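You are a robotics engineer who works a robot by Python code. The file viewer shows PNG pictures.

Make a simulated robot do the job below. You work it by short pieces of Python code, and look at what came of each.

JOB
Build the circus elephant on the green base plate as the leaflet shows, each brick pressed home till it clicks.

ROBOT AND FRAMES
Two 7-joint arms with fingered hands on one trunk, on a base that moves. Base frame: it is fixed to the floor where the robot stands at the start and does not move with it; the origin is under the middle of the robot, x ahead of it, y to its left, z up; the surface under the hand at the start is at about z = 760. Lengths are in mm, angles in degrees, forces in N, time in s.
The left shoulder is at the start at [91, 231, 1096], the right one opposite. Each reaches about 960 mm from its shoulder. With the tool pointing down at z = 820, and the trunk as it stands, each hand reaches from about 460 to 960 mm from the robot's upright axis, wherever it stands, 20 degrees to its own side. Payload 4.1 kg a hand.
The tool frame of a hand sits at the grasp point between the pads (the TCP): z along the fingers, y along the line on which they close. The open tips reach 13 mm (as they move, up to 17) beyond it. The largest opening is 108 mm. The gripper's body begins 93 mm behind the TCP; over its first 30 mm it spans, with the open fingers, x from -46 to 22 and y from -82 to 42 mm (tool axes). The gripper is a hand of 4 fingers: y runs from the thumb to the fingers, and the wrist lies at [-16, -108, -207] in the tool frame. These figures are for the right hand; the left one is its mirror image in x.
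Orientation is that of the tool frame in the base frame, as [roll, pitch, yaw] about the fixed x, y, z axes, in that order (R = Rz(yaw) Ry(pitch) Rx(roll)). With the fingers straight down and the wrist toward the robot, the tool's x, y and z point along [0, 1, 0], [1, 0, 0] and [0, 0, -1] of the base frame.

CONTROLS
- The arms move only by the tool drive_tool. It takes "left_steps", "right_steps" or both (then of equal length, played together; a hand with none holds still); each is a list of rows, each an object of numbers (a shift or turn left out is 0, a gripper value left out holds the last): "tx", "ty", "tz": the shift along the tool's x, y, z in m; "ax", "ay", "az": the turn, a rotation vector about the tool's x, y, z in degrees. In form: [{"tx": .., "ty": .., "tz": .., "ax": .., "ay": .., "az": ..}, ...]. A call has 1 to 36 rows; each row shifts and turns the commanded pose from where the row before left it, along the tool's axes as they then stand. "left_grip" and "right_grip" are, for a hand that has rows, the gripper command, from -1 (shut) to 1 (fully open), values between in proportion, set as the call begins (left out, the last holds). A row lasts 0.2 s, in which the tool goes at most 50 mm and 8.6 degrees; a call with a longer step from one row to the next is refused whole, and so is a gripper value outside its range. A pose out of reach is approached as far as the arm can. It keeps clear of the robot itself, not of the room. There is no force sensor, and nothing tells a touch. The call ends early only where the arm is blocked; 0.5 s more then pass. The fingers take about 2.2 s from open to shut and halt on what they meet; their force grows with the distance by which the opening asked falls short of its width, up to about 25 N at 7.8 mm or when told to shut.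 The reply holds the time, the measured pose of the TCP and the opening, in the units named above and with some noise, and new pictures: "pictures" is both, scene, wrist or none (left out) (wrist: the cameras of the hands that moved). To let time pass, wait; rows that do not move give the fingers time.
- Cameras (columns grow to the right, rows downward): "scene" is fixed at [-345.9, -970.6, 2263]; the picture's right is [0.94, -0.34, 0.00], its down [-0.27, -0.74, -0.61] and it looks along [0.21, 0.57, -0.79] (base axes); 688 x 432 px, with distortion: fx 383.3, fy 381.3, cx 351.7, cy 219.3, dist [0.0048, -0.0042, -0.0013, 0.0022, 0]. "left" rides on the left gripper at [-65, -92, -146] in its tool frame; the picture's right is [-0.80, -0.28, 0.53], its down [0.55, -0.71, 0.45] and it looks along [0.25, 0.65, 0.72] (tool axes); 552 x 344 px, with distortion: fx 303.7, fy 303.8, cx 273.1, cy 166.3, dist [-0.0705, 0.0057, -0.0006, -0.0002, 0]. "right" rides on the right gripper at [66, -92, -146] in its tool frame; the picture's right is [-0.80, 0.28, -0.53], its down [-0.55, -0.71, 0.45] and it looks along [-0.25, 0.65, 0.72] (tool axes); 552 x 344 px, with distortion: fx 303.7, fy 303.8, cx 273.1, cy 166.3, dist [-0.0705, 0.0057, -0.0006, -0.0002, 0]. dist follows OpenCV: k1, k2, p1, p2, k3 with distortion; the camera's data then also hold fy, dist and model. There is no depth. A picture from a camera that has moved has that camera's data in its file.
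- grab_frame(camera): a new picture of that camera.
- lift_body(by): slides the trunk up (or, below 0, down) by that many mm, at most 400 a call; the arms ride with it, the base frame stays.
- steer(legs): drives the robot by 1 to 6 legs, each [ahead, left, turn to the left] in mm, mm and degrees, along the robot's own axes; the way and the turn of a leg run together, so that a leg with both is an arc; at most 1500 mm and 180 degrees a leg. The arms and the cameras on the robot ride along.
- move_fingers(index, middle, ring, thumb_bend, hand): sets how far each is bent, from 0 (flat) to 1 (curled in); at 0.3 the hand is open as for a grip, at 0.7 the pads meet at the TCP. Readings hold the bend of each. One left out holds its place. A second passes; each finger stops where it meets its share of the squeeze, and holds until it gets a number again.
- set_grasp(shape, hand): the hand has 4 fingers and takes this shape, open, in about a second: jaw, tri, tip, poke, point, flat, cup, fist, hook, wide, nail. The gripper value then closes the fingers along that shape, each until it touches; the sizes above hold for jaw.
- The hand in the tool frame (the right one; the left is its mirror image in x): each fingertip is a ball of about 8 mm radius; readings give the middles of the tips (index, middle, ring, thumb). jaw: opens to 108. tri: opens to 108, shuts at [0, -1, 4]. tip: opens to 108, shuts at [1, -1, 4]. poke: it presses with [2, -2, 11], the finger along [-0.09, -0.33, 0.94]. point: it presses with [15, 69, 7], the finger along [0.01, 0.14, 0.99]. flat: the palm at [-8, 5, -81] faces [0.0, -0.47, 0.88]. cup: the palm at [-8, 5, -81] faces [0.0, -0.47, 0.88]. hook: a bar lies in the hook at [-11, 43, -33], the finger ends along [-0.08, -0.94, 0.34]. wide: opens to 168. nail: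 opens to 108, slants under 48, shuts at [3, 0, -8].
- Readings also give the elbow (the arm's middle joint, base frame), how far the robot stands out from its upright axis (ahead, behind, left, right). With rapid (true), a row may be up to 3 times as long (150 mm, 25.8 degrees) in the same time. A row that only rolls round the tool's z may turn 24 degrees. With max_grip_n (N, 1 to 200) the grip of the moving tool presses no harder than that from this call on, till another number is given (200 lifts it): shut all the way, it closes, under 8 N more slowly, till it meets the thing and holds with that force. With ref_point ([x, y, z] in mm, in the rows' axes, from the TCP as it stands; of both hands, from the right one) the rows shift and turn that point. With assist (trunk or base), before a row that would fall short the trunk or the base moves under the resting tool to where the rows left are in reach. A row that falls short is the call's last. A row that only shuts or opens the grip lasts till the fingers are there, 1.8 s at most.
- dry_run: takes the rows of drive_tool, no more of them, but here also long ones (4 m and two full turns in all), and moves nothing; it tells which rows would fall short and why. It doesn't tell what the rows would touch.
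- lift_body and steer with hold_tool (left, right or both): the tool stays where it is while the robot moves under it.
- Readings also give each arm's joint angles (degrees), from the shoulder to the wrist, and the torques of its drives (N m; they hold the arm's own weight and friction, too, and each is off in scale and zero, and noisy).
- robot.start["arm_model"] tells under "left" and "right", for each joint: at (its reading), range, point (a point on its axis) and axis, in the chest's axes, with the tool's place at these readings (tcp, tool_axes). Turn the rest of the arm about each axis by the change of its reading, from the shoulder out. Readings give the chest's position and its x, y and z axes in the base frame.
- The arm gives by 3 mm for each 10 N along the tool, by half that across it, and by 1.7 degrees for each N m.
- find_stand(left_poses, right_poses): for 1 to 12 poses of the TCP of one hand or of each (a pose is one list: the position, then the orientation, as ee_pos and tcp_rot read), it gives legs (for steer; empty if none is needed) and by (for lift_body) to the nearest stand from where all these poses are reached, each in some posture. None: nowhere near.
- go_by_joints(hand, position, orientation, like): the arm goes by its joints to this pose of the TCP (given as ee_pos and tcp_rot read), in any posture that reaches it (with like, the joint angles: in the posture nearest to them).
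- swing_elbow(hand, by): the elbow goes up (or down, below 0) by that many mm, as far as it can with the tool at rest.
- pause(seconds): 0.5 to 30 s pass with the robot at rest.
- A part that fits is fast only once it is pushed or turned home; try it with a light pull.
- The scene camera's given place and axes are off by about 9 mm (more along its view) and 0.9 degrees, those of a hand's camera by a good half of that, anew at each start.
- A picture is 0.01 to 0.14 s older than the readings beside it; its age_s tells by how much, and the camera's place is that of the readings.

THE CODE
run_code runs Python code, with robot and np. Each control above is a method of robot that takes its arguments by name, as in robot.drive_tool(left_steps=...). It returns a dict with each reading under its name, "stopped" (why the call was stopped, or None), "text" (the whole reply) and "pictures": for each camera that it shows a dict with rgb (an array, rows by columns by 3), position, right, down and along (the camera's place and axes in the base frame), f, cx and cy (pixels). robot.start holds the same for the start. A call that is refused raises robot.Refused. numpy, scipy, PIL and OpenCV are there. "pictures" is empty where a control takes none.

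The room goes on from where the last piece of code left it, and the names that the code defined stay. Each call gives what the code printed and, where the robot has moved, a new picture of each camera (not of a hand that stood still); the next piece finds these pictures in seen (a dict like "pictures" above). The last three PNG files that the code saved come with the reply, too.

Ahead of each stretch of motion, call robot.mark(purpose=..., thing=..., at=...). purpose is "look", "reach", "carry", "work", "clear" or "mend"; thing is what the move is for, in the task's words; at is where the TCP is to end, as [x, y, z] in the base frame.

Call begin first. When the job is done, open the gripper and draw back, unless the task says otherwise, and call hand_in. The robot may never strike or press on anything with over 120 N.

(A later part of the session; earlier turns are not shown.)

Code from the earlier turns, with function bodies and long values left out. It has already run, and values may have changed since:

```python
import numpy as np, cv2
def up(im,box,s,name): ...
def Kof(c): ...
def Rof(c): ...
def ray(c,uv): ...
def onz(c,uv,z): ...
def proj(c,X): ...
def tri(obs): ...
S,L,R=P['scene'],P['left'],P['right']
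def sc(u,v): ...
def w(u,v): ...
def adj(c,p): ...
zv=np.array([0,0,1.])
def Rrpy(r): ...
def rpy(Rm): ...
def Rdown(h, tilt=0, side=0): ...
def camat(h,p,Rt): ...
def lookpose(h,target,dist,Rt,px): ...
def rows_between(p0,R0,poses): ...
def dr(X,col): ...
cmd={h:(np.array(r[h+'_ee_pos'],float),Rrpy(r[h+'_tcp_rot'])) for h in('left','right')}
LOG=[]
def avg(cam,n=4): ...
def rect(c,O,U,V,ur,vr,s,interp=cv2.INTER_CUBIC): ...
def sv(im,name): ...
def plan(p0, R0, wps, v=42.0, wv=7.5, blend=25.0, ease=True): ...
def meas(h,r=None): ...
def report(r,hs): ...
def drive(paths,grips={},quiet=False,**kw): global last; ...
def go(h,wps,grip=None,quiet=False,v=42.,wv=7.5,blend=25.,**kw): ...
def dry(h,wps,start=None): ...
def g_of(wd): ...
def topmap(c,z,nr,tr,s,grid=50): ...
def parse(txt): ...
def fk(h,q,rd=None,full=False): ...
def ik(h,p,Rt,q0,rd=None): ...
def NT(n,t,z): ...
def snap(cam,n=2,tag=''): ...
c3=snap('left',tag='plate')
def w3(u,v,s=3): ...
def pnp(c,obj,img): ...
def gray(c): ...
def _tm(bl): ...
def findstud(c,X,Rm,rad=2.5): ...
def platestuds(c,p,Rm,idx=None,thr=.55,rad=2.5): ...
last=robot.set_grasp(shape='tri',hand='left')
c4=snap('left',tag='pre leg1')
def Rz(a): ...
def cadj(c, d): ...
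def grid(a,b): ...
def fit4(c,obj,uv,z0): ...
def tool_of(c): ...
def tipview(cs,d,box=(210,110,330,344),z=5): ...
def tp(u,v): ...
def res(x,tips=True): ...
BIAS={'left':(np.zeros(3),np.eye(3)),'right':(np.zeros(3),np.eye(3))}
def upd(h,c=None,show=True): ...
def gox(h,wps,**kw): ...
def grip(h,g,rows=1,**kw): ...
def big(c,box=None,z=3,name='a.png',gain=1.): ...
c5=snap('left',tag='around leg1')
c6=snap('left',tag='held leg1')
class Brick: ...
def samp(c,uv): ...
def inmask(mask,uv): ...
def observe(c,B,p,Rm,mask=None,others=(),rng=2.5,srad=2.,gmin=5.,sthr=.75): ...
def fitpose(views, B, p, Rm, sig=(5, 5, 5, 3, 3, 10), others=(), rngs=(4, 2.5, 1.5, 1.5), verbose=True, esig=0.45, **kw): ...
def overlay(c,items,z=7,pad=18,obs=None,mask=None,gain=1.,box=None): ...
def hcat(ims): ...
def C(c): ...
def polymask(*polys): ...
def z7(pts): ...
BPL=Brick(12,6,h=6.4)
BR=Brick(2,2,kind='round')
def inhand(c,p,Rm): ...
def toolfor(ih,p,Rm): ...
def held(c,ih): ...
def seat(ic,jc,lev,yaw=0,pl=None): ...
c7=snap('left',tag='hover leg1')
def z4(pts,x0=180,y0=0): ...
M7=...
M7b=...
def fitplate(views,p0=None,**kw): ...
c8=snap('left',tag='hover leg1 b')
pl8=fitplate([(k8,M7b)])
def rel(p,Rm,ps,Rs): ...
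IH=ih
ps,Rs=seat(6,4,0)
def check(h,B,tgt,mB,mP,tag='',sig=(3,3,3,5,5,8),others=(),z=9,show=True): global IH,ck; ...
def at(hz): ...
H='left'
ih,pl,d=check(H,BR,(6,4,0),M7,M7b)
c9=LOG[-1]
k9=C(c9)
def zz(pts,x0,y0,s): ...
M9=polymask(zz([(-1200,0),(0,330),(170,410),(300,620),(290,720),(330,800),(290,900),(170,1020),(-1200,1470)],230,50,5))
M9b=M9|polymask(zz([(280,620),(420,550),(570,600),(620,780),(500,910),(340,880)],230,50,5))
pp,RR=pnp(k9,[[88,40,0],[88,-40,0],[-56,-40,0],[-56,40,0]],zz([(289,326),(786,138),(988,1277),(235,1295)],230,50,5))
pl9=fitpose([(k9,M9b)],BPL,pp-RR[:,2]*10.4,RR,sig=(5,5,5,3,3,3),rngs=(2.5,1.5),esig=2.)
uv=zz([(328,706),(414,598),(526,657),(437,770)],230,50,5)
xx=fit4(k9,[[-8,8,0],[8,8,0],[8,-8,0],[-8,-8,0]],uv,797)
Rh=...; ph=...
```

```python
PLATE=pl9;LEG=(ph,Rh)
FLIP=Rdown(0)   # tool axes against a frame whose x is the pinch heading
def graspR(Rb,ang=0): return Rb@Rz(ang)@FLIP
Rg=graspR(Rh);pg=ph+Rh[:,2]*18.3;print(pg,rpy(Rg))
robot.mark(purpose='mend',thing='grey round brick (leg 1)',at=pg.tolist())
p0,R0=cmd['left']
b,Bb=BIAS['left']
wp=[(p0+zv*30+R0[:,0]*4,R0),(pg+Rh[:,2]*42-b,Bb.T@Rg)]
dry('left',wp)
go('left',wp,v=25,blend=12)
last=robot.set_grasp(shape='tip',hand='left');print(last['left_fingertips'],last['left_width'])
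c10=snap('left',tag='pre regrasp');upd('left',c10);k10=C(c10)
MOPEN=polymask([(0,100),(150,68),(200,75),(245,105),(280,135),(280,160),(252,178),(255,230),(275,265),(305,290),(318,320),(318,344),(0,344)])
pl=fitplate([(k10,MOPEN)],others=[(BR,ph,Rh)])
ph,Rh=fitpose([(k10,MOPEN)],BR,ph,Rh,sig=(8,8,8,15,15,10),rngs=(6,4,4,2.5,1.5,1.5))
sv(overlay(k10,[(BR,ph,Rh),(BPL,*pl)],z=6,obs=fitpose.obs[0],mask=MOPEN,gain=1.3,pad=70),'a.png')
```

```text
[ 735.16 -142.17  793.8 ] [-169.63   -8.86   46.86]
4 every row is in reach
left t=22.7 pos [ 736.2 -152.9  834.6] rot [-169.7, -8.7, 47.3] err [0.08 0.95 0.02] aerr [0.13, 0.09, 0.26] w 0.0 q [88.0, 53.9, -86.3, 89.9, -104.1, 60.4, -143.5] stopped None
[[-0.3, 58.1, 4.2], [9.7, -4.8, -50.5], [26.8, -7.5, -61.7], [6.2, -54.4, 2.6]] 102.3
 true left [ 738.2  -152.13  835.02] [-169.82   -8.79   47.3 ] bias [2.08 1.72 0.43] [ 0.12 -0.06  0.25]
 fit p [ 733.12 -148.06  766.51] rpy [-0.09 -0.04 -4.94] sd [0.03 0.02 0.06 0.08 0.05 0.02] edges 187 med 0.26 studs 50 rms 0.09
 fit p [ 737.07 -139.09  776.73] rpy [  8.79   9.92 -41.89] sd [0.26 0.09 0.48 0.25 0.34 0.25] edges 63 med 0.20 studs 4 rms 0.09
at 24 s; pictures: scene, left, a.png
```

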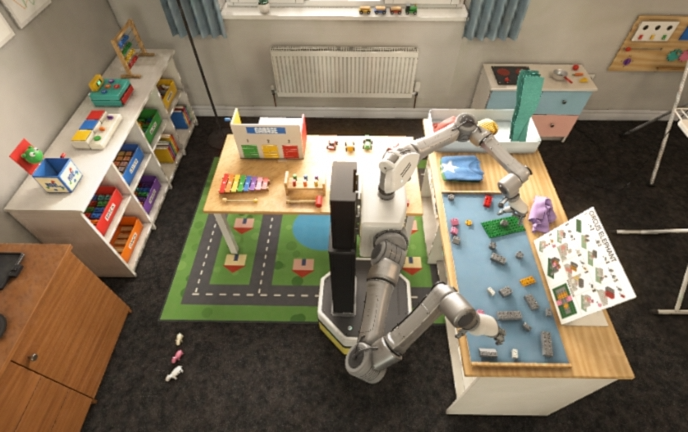

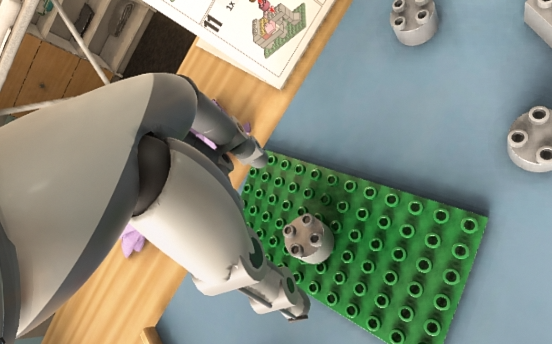

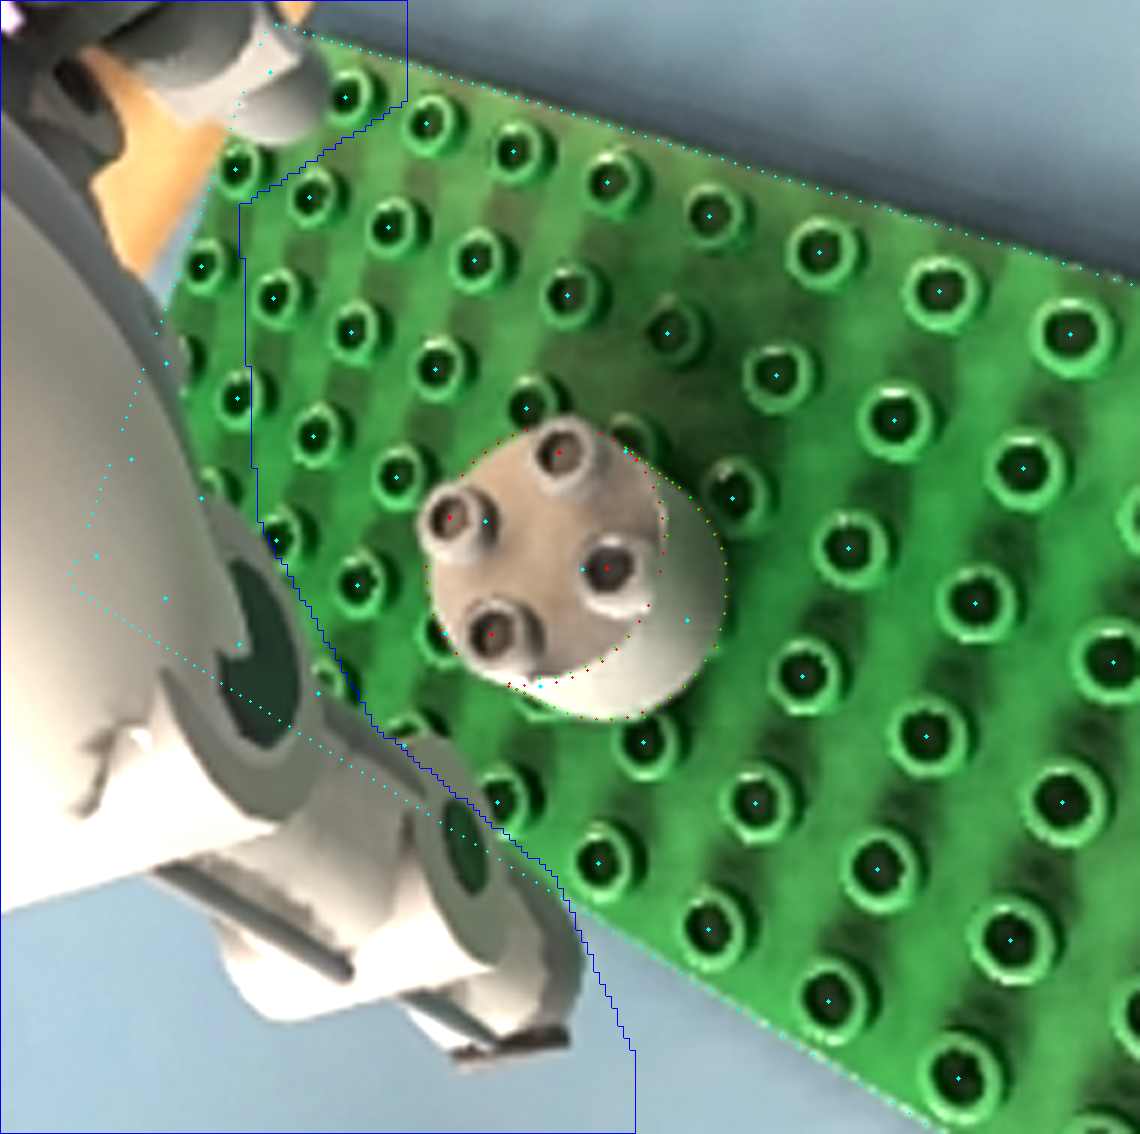

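```python
PL0=(np.array([726.2,-129.2,765.8]),Rz(-4.3))
def platecam(c,mask,p0,others=()):
    k=C(c);p,Rm=fitpose([(k,mask)],BPL,*p0,sig=(5,5,5,1,1,2),rngs=(2.5,1.5,1.5),esig=3.,others=others,verbose=False)
    pt,Rt=tool_of(c);return Rt.T@(p-pt),Rt.T@Rm,len(fitpose.obs[0][1][0])  # plate in the tool frame
DATA=[]
for c,m,p0,ep in((L,MOPEN,PL0,0),(c3,MOPEN,PL0,0),(c4,MOPEN,PL0,0),(c5,MOPEN,PL0,0),(c6,MOPEN,PL0,0),(c7,M7b,PL0,0),(c8,M7b,PL0,0),(c9,M9b,pl9,1),(c10,MOPEN,pl,1)):
    a,Ra,n=platecam(c,m,p0,others=[(BR,ph,Rh)] if c is c10 else ());DATA.append((c,a,Ra,ep))
    out=[]
    src={'cam':tool_of(c),'tcp':meas('left',c['rd']),'fk':fk('left',c['rd']['left_joint angles'],c['rd'])}
    if 'cmd' in c: src['cmd']=c['cmd']['left']
    print(n,' | '.join(f"{k} {p+Rt@a} {rpy(Rt@Ra)[2]:.2f}" for k,(p,Rt) in src.items()))
```

```text
72 cam [ 726.14 -130.4   766.78] -4.26 | tcp [ 725.69 -130.14  766.63] -4.26 | fk [ 726.2  -125.61  763.69] -4.41
72 cam [ 726.45 -129.15  765.73] -4.27 | tcp [ 725.98 -130.84  765.85] -4.35 | fk [ 730.86 -126.51  761.36] -4.40 | cmd [ 726.4  -131.96  765.15] -4.35
65 cam [ 725.6  -129.42  766.08] -4.27 | tcp [ 725.98 -132.14  765.96] -4.35 | fk [ 729.02 -126.87  761.32] -4.26 | cmd [ 725.15 -132.87  764.72] -4.35
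42 cam [ 725.37 -129.94  765.05] -4.57 | tcp [ 724.47 -130.66  766.22] -4.61 | fk [ 728.23 -127.11  760.82] -4.58 | cmd [ 725.83 -131.68  765.39] -4.58
42 cam [ 726.48 -129.18  766.6 ] -4.18 | tcp [ 725.2  -130.82  765.58] -4.37 | fk [ 728.45 -126.94  760.25] -4.34 | cmd [ 726.44 -131.68  764.84] -4.14
46 cam [ 725.97 -128.27  766.01] -4.23 | tcp [ 726.44 -129.07  766.15] -4.40 | fk [ 730.91 -124.27  760.8 ] -4.26 | cmd [ 725.98 -130.13  765.44] -4.43
46 cam [ 726.4  -128.64  765.51] -4.24 | tcp [ 726.   -128.74  765.94] -4.39 | fk [ 731.1  -125.68  761.39] -4.38 | cmd [ 726.84 -131.04  765.99] -4.55
49 cam [ 730.8  -146.93  765.84] -4.94 | tcp [ 731.3  -146.95  766.4 ] -4.96 | fk [ 735.56 -143.63  761.92] -4.95 | cmd [ 730.71 -148.92  766.  ] -4.78
50 cam [ 733.13 -148.06  766.51] -4.94 | tcp [ 731.02 -148.83  766.11] -4.92 | fk [ 736.47 -143.98  761.64] -4.89 | cmd [ 730.98 -149.9   766.08] -5.19
at 24 s; pictures: none, as the robot has not moved
```

```python
PLATE=pl;LEG=(ph,Rh)
Rg=graspR(Rh);pg=ph+Rh[:,2]*18.3-Rg[:,0]*0.5
gox('left',[(pg+Rh[:,2]*25,Rg),(pg+Rh[:,2]*12,Rg),(pg,Rg)],grip=g_of(43),v=6,blend=3)
print(last['left_fingertips'])
c11=snap('left',tag='around');upd('left',c11);k11=C(c11)
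MH=polymask([(0,100),(150,68),(200,75),(250,120),(285,165),(280,190),(250,195),(255,232),(275,250),(300,255),(308,280),(295,305),(0,344)])
p2,R2_=fitpose([(k11,MH)],BR,ph,Rh,sig=(8,8,8,15,15,10),rngs=(6,4,4,2.5,1.5,1.5));ih=inhand(c11,p2,R2_);print(ih[0],rpy(ih[1]))
sv(overlay(k11,[(BR,p2,R2_)],z=7,obs=fitpose.obs[0],mask=MH,gain=1.3,pad=45),'a.png')
```

```text
left t=26.0 pos [ 735.8 -143.1  793.2] rot [-170.2, -8.8, 46.7] err [ 0.7   2.23 -0.84] aerr [0.06, -0.33, 0.33] w 42.2 q [84.7, 53.6, -87.5, 90.6, -107.9, 57.0, -142.1] stopped None
[[-0.3, 29.5, 4.1], [8.8, -4.5, -50.8], [26.8, -7.3, -60.5], [1.7, -29.1, 3.3]]
 true left [ 735.6  -142.31  794.42] [-170.27   -8.85   46.67] bias [0.5  3.02 0.38] [ 0.05 -0.42  0.29]
 fit p [ 735.51 -138.9   776.23] rpy [  8.6    9.33 -41.76] sd [0.28 0.06 0.37 0.24 0.32 0.24] edges 51 med 0.22 studs 4 rms 0.15
[-0.41  0.73 18.49] [179.62   0.26  89.9 ]
at 26 s; pictures: scene, left, a.png
```

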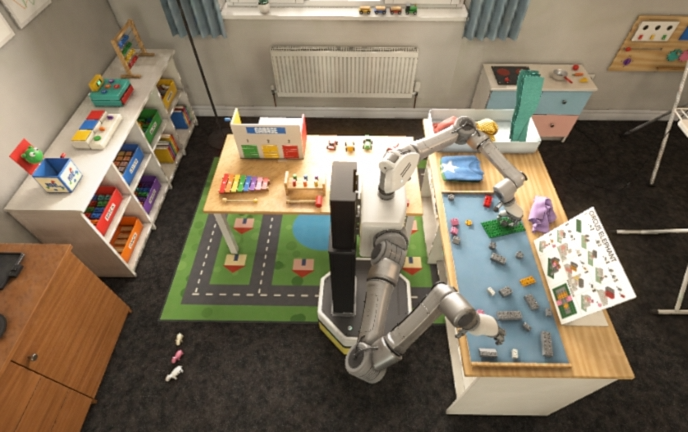

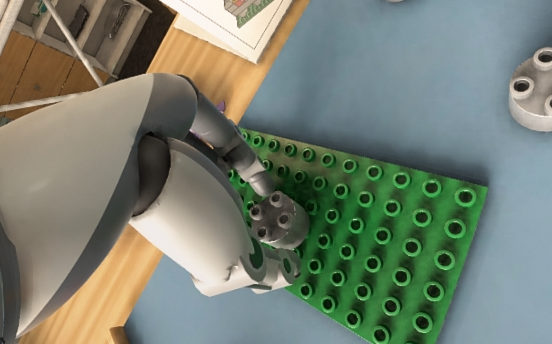

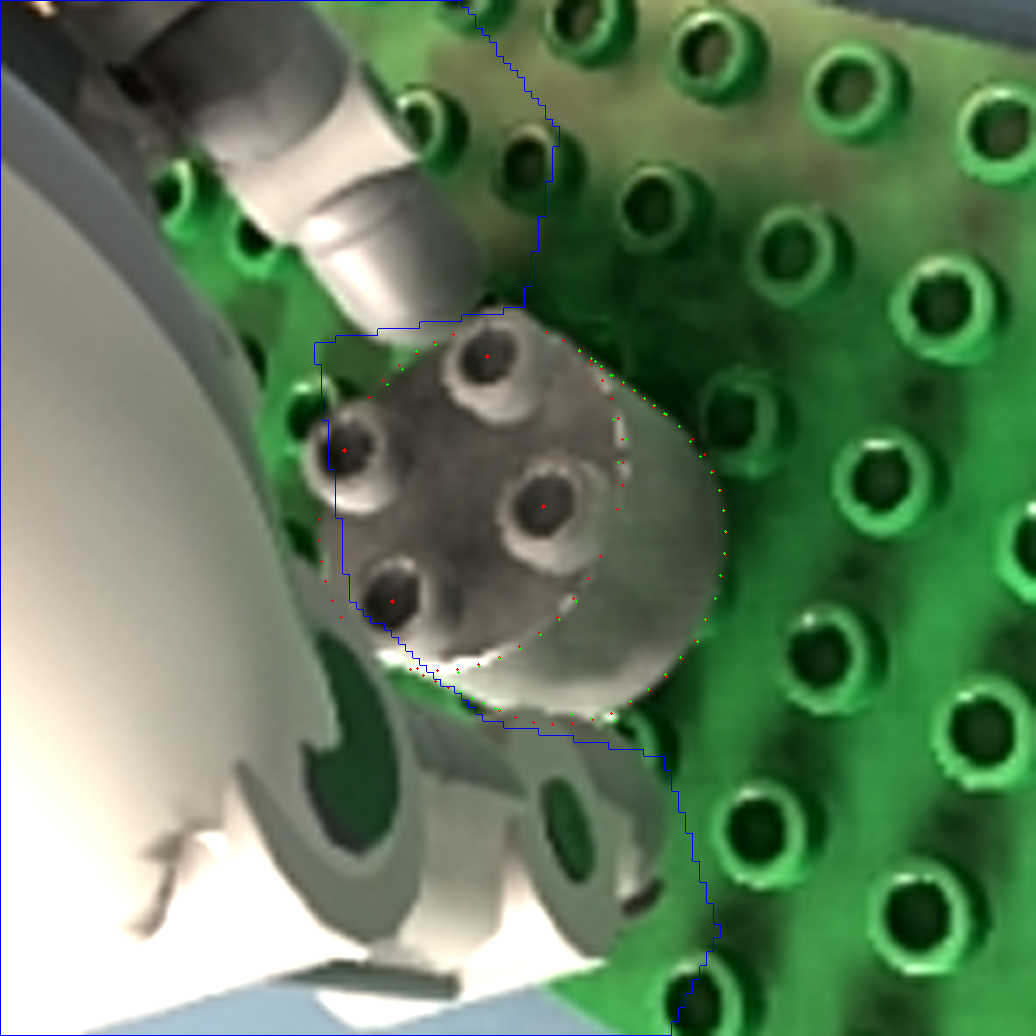

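```python
grip('left',-1,max_grip_n=6)
c12=snap('left',tag='pinched');upd('left',c12);k12=C(c12)
MP=polymask([(0,100),(150,68),(200,75),(250,120),(283,170),(283,190),(246,200),(249,228),(262,240),(283,240),(298,250),(302,275),(285,295),(0,344)])
p2,R2_=fitpose([(k12,MP)],BR,p2,R2_,sig=(8,8,8,15,15,10),rngs=(6,4,4,2.5,1.5,1.5));ih=inhand(c12,p2,R2_);print(ih[0],rpy(ih[1]))
print((np.array(last['left_fingertips'])-ih[0])@ih[1])
sv(overlay(k12,[(BR,p2,R2_)],z=7,obs=fitpose.obs[0],mask=MP,gain=1.3,pad=45),'a.png')
```

```text
grip left 28.9 w 8.9 [[0.6, 20.3, 3.4], [8.8, -4.5, -50.8], [27.0, -6.4, -59.0], [-2.3, -5.4, 2.5]] None
 true left [ 735.89 -144.4   794.58] [-170.08   -8.83   46.44] bias [0.79 0.93 0.54] [ 0.16 -0.28  0.09]
 fit p [ 732.95 -140.06  781.24] rpy [ 13.24   7.94 -41.89] sd [0.72 0.25 1.07 1.29 2.58 9.86] edges 23 med 0.24 studs 0 rms 0.00
[-0.94 -2.75 14.03] [-175.75    1.81   89.59]
[[23.38  2.1   9.77]
 [ 0.37 14.53 63.95]
 [-1.14 33.3  70.83]
 [-2.3  -0.48 11.68]]
at 29 s; pictures: scene, left, a.png
```

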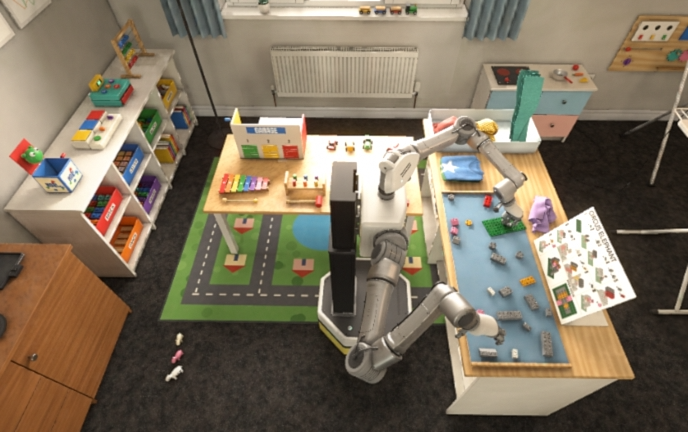

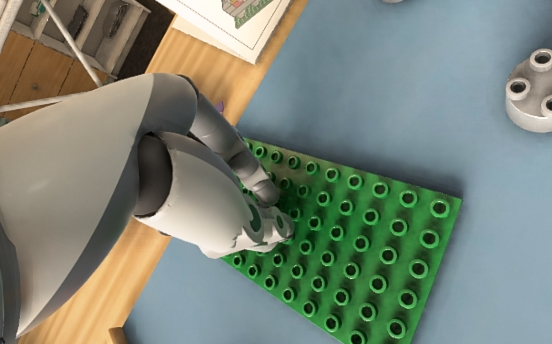

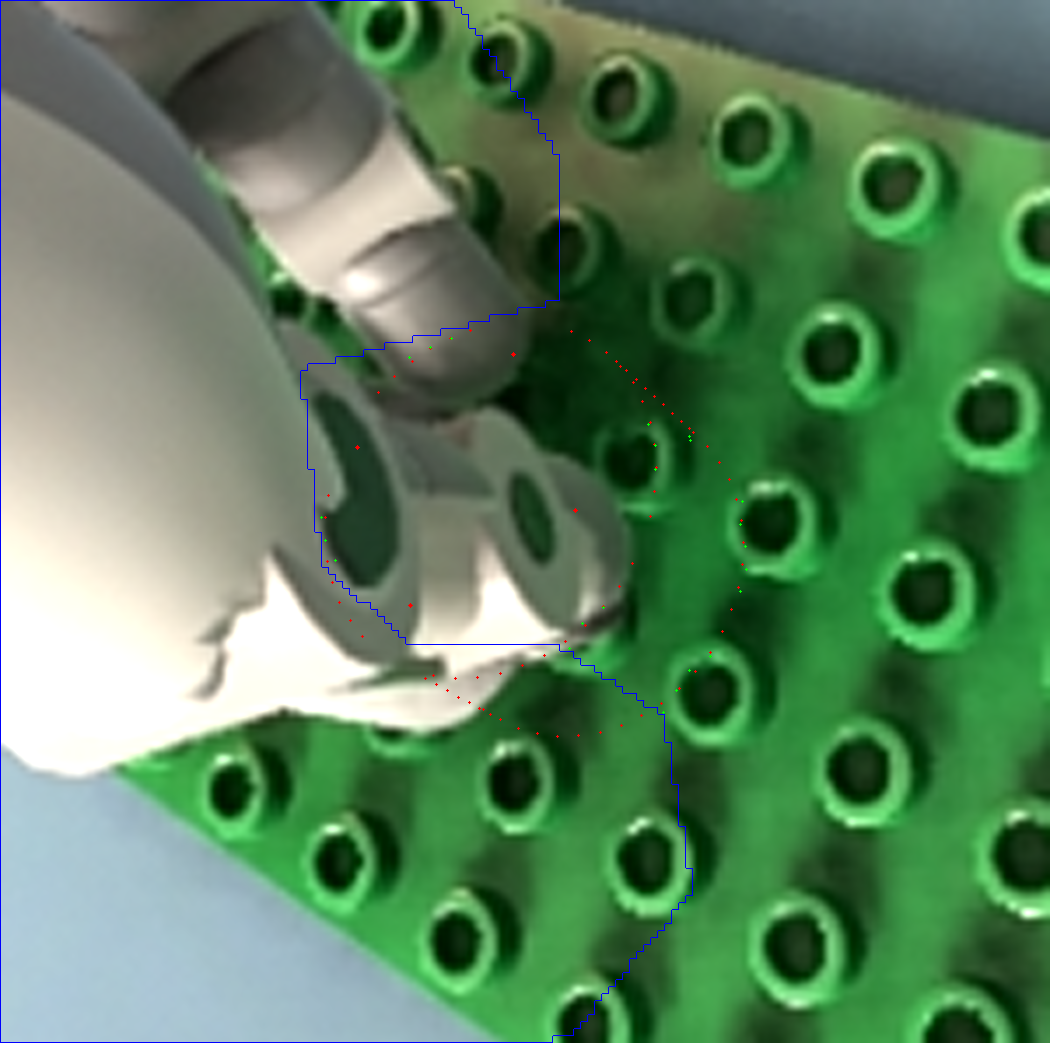

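```python
cs=avg('scene',6)
im=big(cs,(465,190,545,250),12,None)
M12=polymask([(0,100),(150,68),(200,75),(250,120),(283,170),(298,225),(298,245),(270,258),(215,265),(0,344)])
pp,RR=pnp(k12,[[-88,-40,0],[-88,24,0],[-40,24,0],[24,-40,0]],[(440,207),(397,327),(319,286),(276,160)])
print(pp,rpy(RR))
sv(hcat([im,big(c12,(180,120,330,290),5,None)]),'a.png')
big(c12,(200,120,480,344),5,'b.png')
```

```text
[ 741.92 -141.35  775.1 ] [ 2.87  0.18 -4.37]
at 29 s; pictures: a.png, b.png
```

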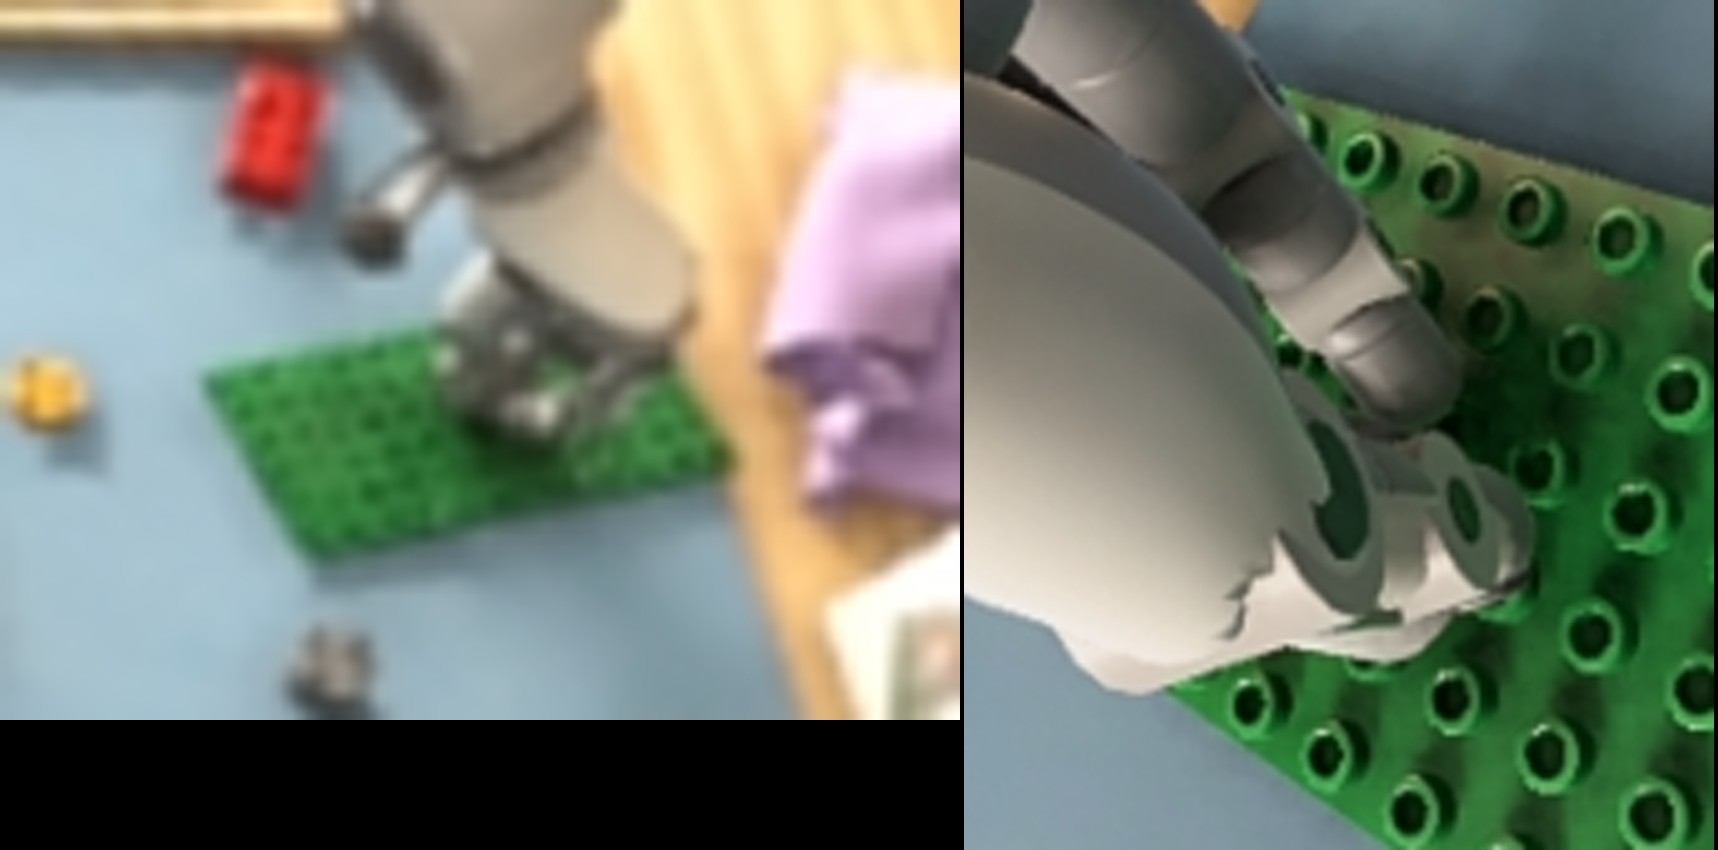

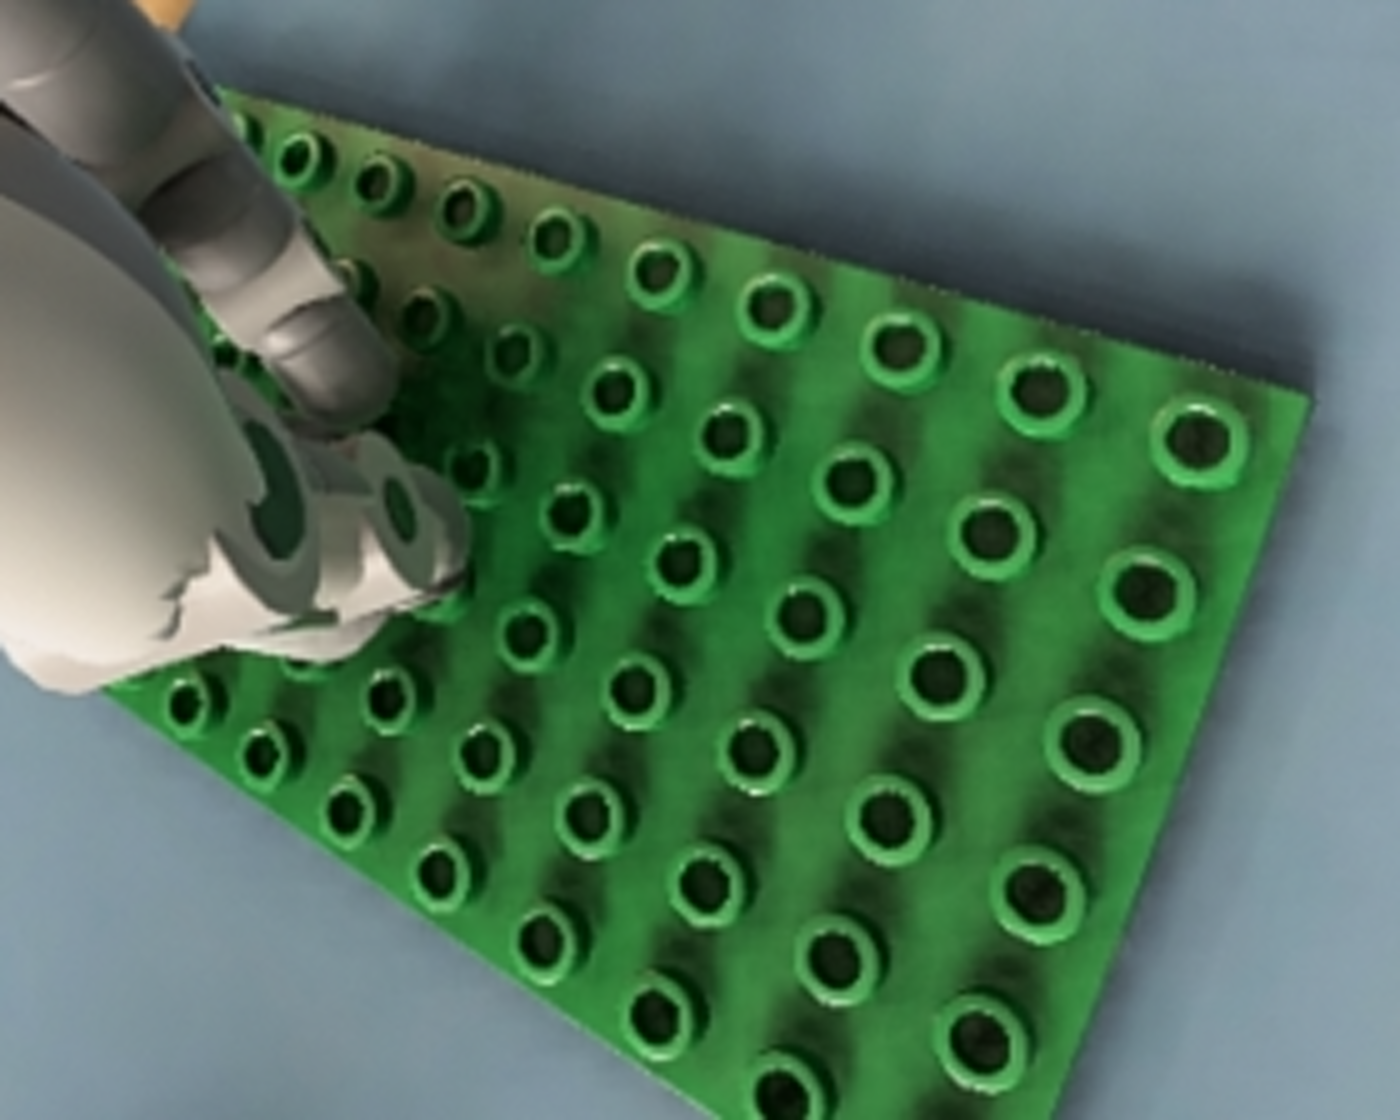

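```python
p0,R0=cmd['left']
robot.mark(purpose='mend',thing='grey round brick (leg 1)',at=[748.,-128.,795.])
go('left',[(p0-R0[:,2]*25,R0),(np.array([745,-128,840.]),Rdown(-25))],grip=g_of(40),v=20,blend=10)
last=robot.set_grasp(shape='tri',hand='left')
c13=snap('left',tag='look again');upd('left',c13);k13=C(c13)
big(c13,(220,100,500,344),5)
```

```text
left t=30.5 pos [ 746.1 -125.8  840.8] rot [179.8, 0.1, 64.9] err [1.1 2.2 0.8] aerr [-0.18, -0.14, -0.1] w 37.0 q [86.1, 61.7, -85.2, 99.9, -115.8, 56.7, -116.5] stopped None
 true left [ 744.53 -125.3   840.36] [179.7   -0.17  64.82] bias [-0.47  2.7   0.36] [ 0.02 -0.34 -0.18]
at 32 s; pictures: scene, left, a.png
```

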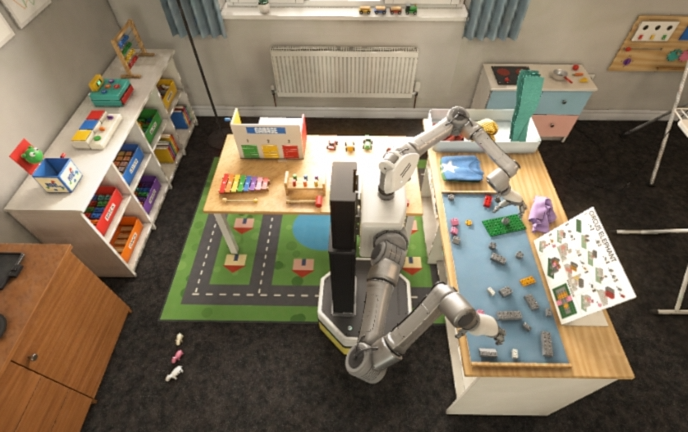

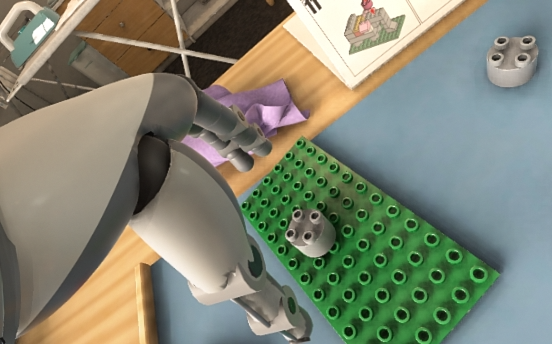

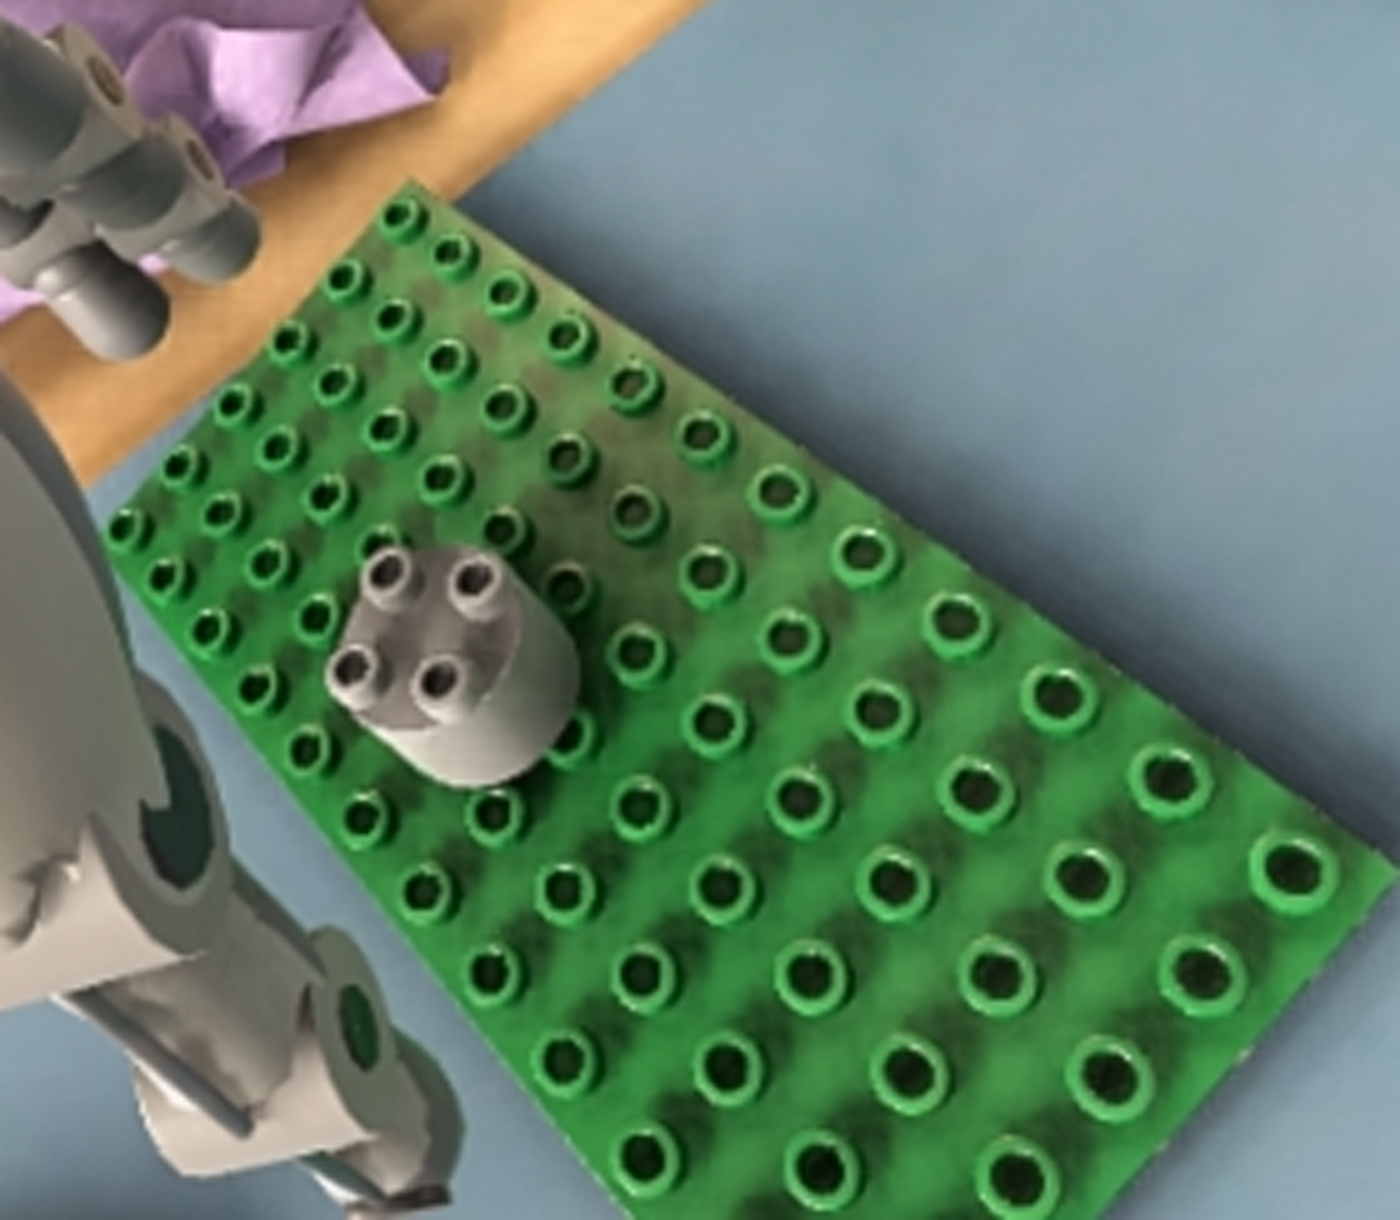

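```python
uv=zz([(351,668),(389,572),(475,580),(435,681)],220,100,5)
xx=fit4(k13,[[-8,8,0],[8,8,0],[8,-8,0],[-8,-8,0]],uv,797);print(xx[:3])
ph,Rh=fitpose([(k13,MOPEN)],BR,np.array([*xx[0][:2],xx[0][2]-23.2]),Rz(xx[0][3]),sig=(15,15,15,20,20,10),rngs=(8,6,4,4,2.5,1.5,1.5));ob=fitpose.obs[0]
pp,RR=pnp(k13,[[-88,-40,0],[88,-40,0],[88,40,0],[-56,40,0]],zz([(1293,872),(403,216),(128,528),(648,1158)],220,100,5))
pl=fitpose([(k13,MOPEN)],BPL,pp-RR[:,2]*10.4,RR,sig=(5,5,5,3,3,3),rngs=(2.5,1.5),esig=2.,others=[(BR,ph,Rh)])
rel(ph,Rh,*seat(6,3,0,pl=pl))
ih=inhand(c12,ph,Rh);print(ih[0],rpy(ih[1]));print((np.array(c12['rd']['left_fingertips'])-ih[0])@ih[1])
sv(overlay(k13,[(BR,ph,Rh),(BPL,*pl)],z=9,obs=ob,mask=MOPEN,gain=1.1,pad=30),'a.png')
```

```text
(array([ 759.41, -130.83,  787.98,  -65.45]), np.float64(0.6701775871924783), [0.93, 0.92, 0.92, 0.94])
 fit p [ 749.27 -129.51  775.07] rpy [ -6.16   8.14 -64.5 ] sd [0.3  0.06 0.48 0.26 0.33 0.26] edges 62 med 0.19 studs 4 rms 0.04
 fit p [ 741.19 -140.65  766.01] rpy [ 0.02 -0.16 -5.6 ] sd [0.03 0.01 0.06 0.06 0.04 0.01] edges 209 med 0.29 studs 61 rms 0.07
  off seat [ 6.98 11.88  2.63] turn [ -1.52  10.69 -58.3 ]
[16.78  3.29 22.11] [169.26   4.3  111.86]
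[[ 23.15 -11.7   15.11]
 [  1.21 -23.74  69.82]
 [ -6.7   -9.48  81.5 ]
 [  0.51 -24.23  15.38]]
at 32 s; pictures: a.png
```

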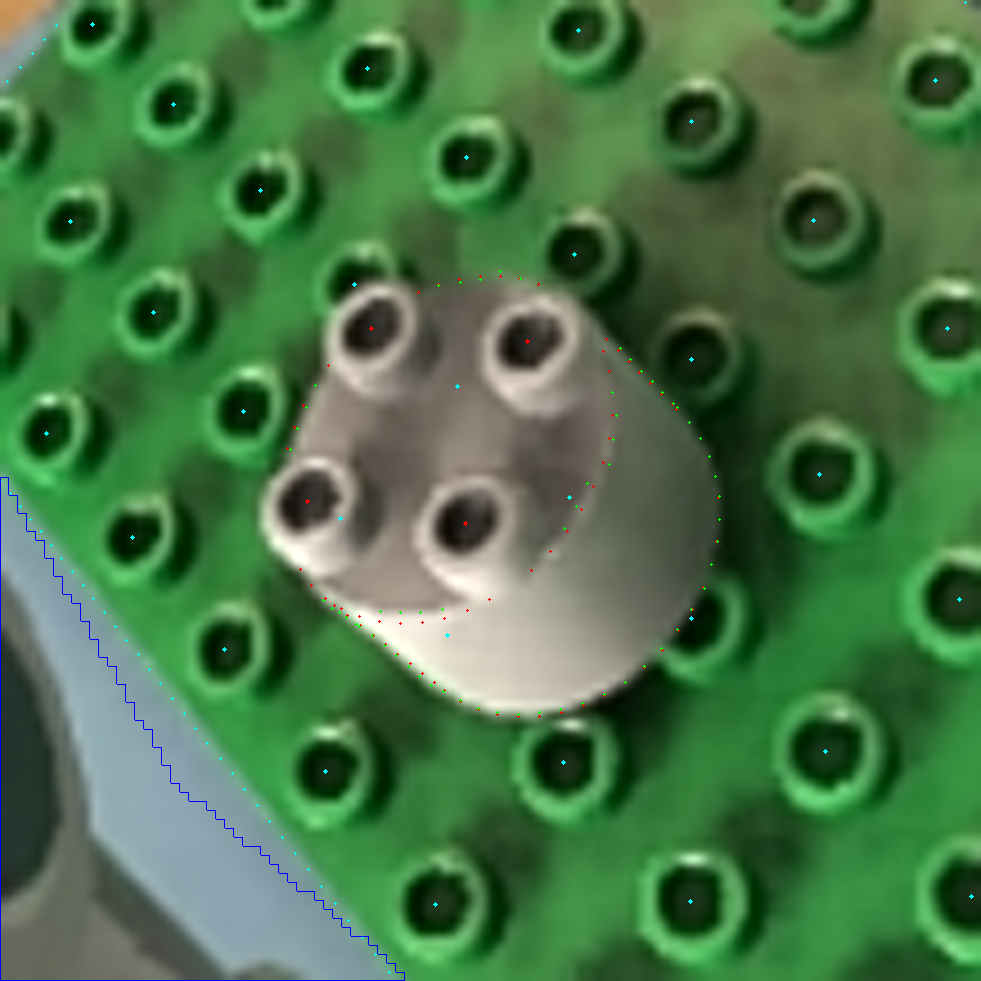

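```python
PLATE=pl;LEG=(ph,Rh)
Rg=graspR(Rh,90);pg=ph+Rh[:,2]*18.6-Rg[:,0]*0.5-Rg[:,1]*1.0;print(pg,rpy(Rg))
robot.mark(purpose='mend',thing='grey round brick (leg 1)',at=pg.tolist())
b,Bb=BIAS['left']
pa=plan(*cmd['left'],[(pg+Rh[:,2]*28-b,Bb.T@Rg)],v=20,wv=7)
pb=plan(*pa[-1],[(pg+Rh[:,2]*16-b,Bb.T@Rg)],v=6,ease=False)
drive({'left':pa+pb},{'left':g_of(40)},max_grip_n=8)
c14=snap('left',tag='around');upd('left',c14);k14=C(c14)
MH=polymask([(0,100),(150,68),(200,75),(250,120),(285,165),(283,192),(250,205),(255,232),(275,245),(300,252),(308,280),(295,300),(0,344)])
p2,R2_=fitpose([(k14,MH)],BR,ph,Rh,sig=(8,8,8,15,15,10),rngs=(6,4,4,2.5,1.5,1.5));ih=inhand(c14,p2,R2_);print(ih[0],rpy(ih[1]),last['left_fingertips'])
sv(overlay(k14,[(BR,p2,R2_)],z=7,obs=fitpose.obs[0],mask=MH,gain=1.3,pad=45),'a.png')
```

```text
[ 751.52 -131.91  793.41] [-173.84   -8.14  115.5 ]
left t=34.1 pos [ 754.3 -133.6  808.7] rot [-173.7, -8.3, 115.8] err [-0.21  2.3  -0.1 ] aerr [0.11, -0.14, 0.14] w 39.9 q [88.6, 43.0, -87.5, 79.0, -110.0, 90.5, -80.5] stopped None
 true left [ 755.51 -133.9   808.51] [-173.96   -8.39  115.8 ] bias [ 1.01  2.   -0.29] [ 0.3  -0.34  0.1 ]
 fit p [ 749.47 -128.82  775.06] rpy [ -5.41   8.64 -64.22] sd [0.13 0.31 0.44 0.31 0.32 0.24] edges 43 med 0.24 studs 4 rms 0.09
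[ 2.25  0.38 34.29] [-179.36   -0.26  179.99] [[-8.8, 27.4, 4.8], [8.5, 26.6, 3.7], [27.0, -6.4, -59.0], [2.0, -27.8, 3.1]]
at 34 s; pictures: scene, left, a.png
```

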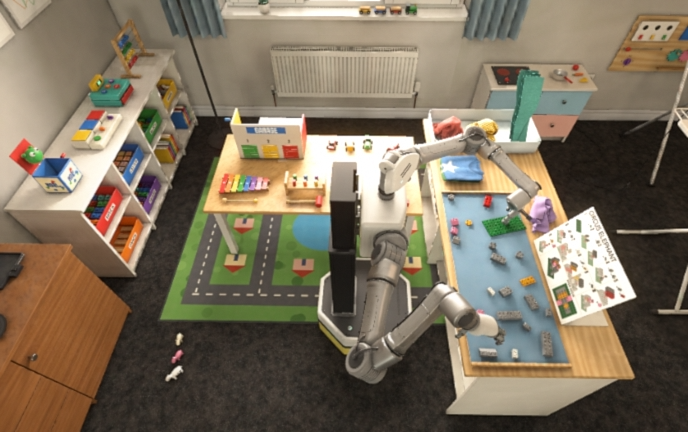

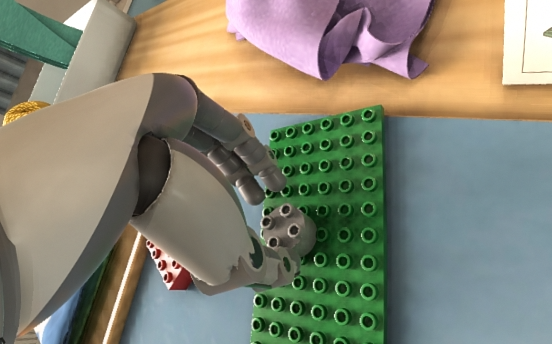

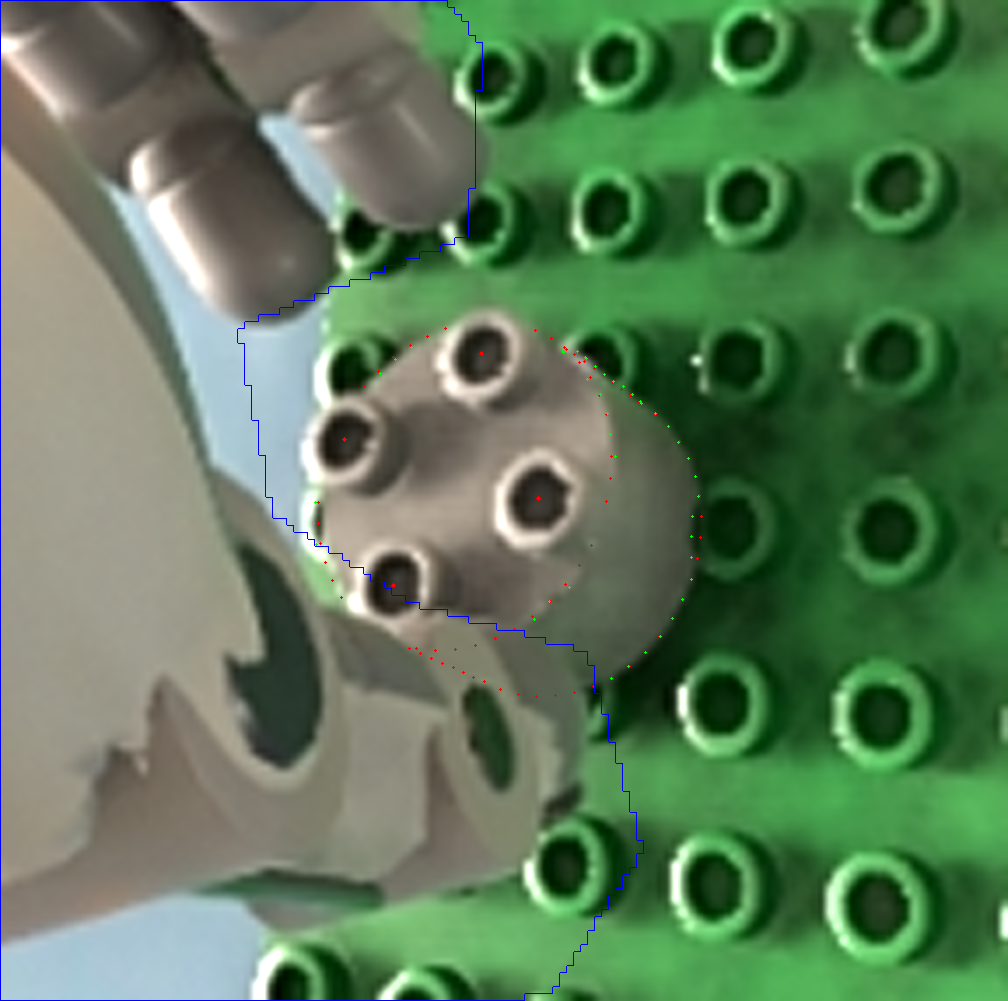

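```python
Rg=graspR(R2_,90);pg=p2+R2_[:,2]*18.6-Rg[:,0]*0.6-Rg[:,1]*1.0
gox('left',[(pg+R2_[:,2]*10,Rg),(pg,Rg)],v=7,blend=2)
grip('left',g_of(26.5))
c15=snap('left',tag='cradled');upd('left',c15);k15=C(c15)
MC=polymask([(0,100),(150,68),(200,75),(250,120),(283,170),(283,188),(246,200),(248,226),(258,234),(283,238),(298,250),(302,275),(285,295),(0,344)])
p2,R2_=fitpose([(k15,MC)],BR,p2,R2_,sig=(8,8,8,15,15,10),rngs=(6,4,4,2.5,1.5,1.5));ih=inhand(c15,p2,R2_);print(ih[0],rpy(ih[1]))
q=(np.array(last['left_fingertips'])-ih[0])@ih[1];print(q,np.hypot(q[:,0],q[:,1]))
sv(overlay(k15,[(BR,p2,R2_)],z=7,obs=fitpose.obs[0],mask=MC,gain=1.3,pad=45),'a.png')
```

```text
left t=35.2 pos [ 749.9 -132.4  793.2] rot [-174.1, -8.7, 115.7] err [-0.72  1.14 -0.46] aerr [0.14, 0.13, 0.1] w 39.8 q [87.7, 42.4, -88.2, 79.5, -110.9, 90.1, -79.3] stopped None
 grip left 36.3 w 26.6 [[-9.6, 20.3, 4.0], [9.5, 19.8, 4.0], [27.6, -7.3, -61.2], [0.5, -22.1, 2.4]] None
 true left [ 751.39 -131.55  795.77] [-174.27   -8.87  115.89] bias [0.77 2.   2.11] [0.37 0.05 0.26]
 fit p [ 749.14 -128.21  776.2 ] rpy [ -5.62   8.16 -63.93] sd [0.18 0.38 0.5  0.3  0.37 0.24] edges 35 med 0.13 studs 3 rms 0.04
[ 0.92  1.43 19.91] [-179.92    0.73  179.89]
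[[ 10.75  18.88  15.75]
 [ -8.34  18.41  15.99]
 [-25.66  -8.56  81.45]
 [  0.6  -23.5   17.54]] [21.73 20.22 27.05 23.51]
at 36 s; pictures: scene, left, a.png
```

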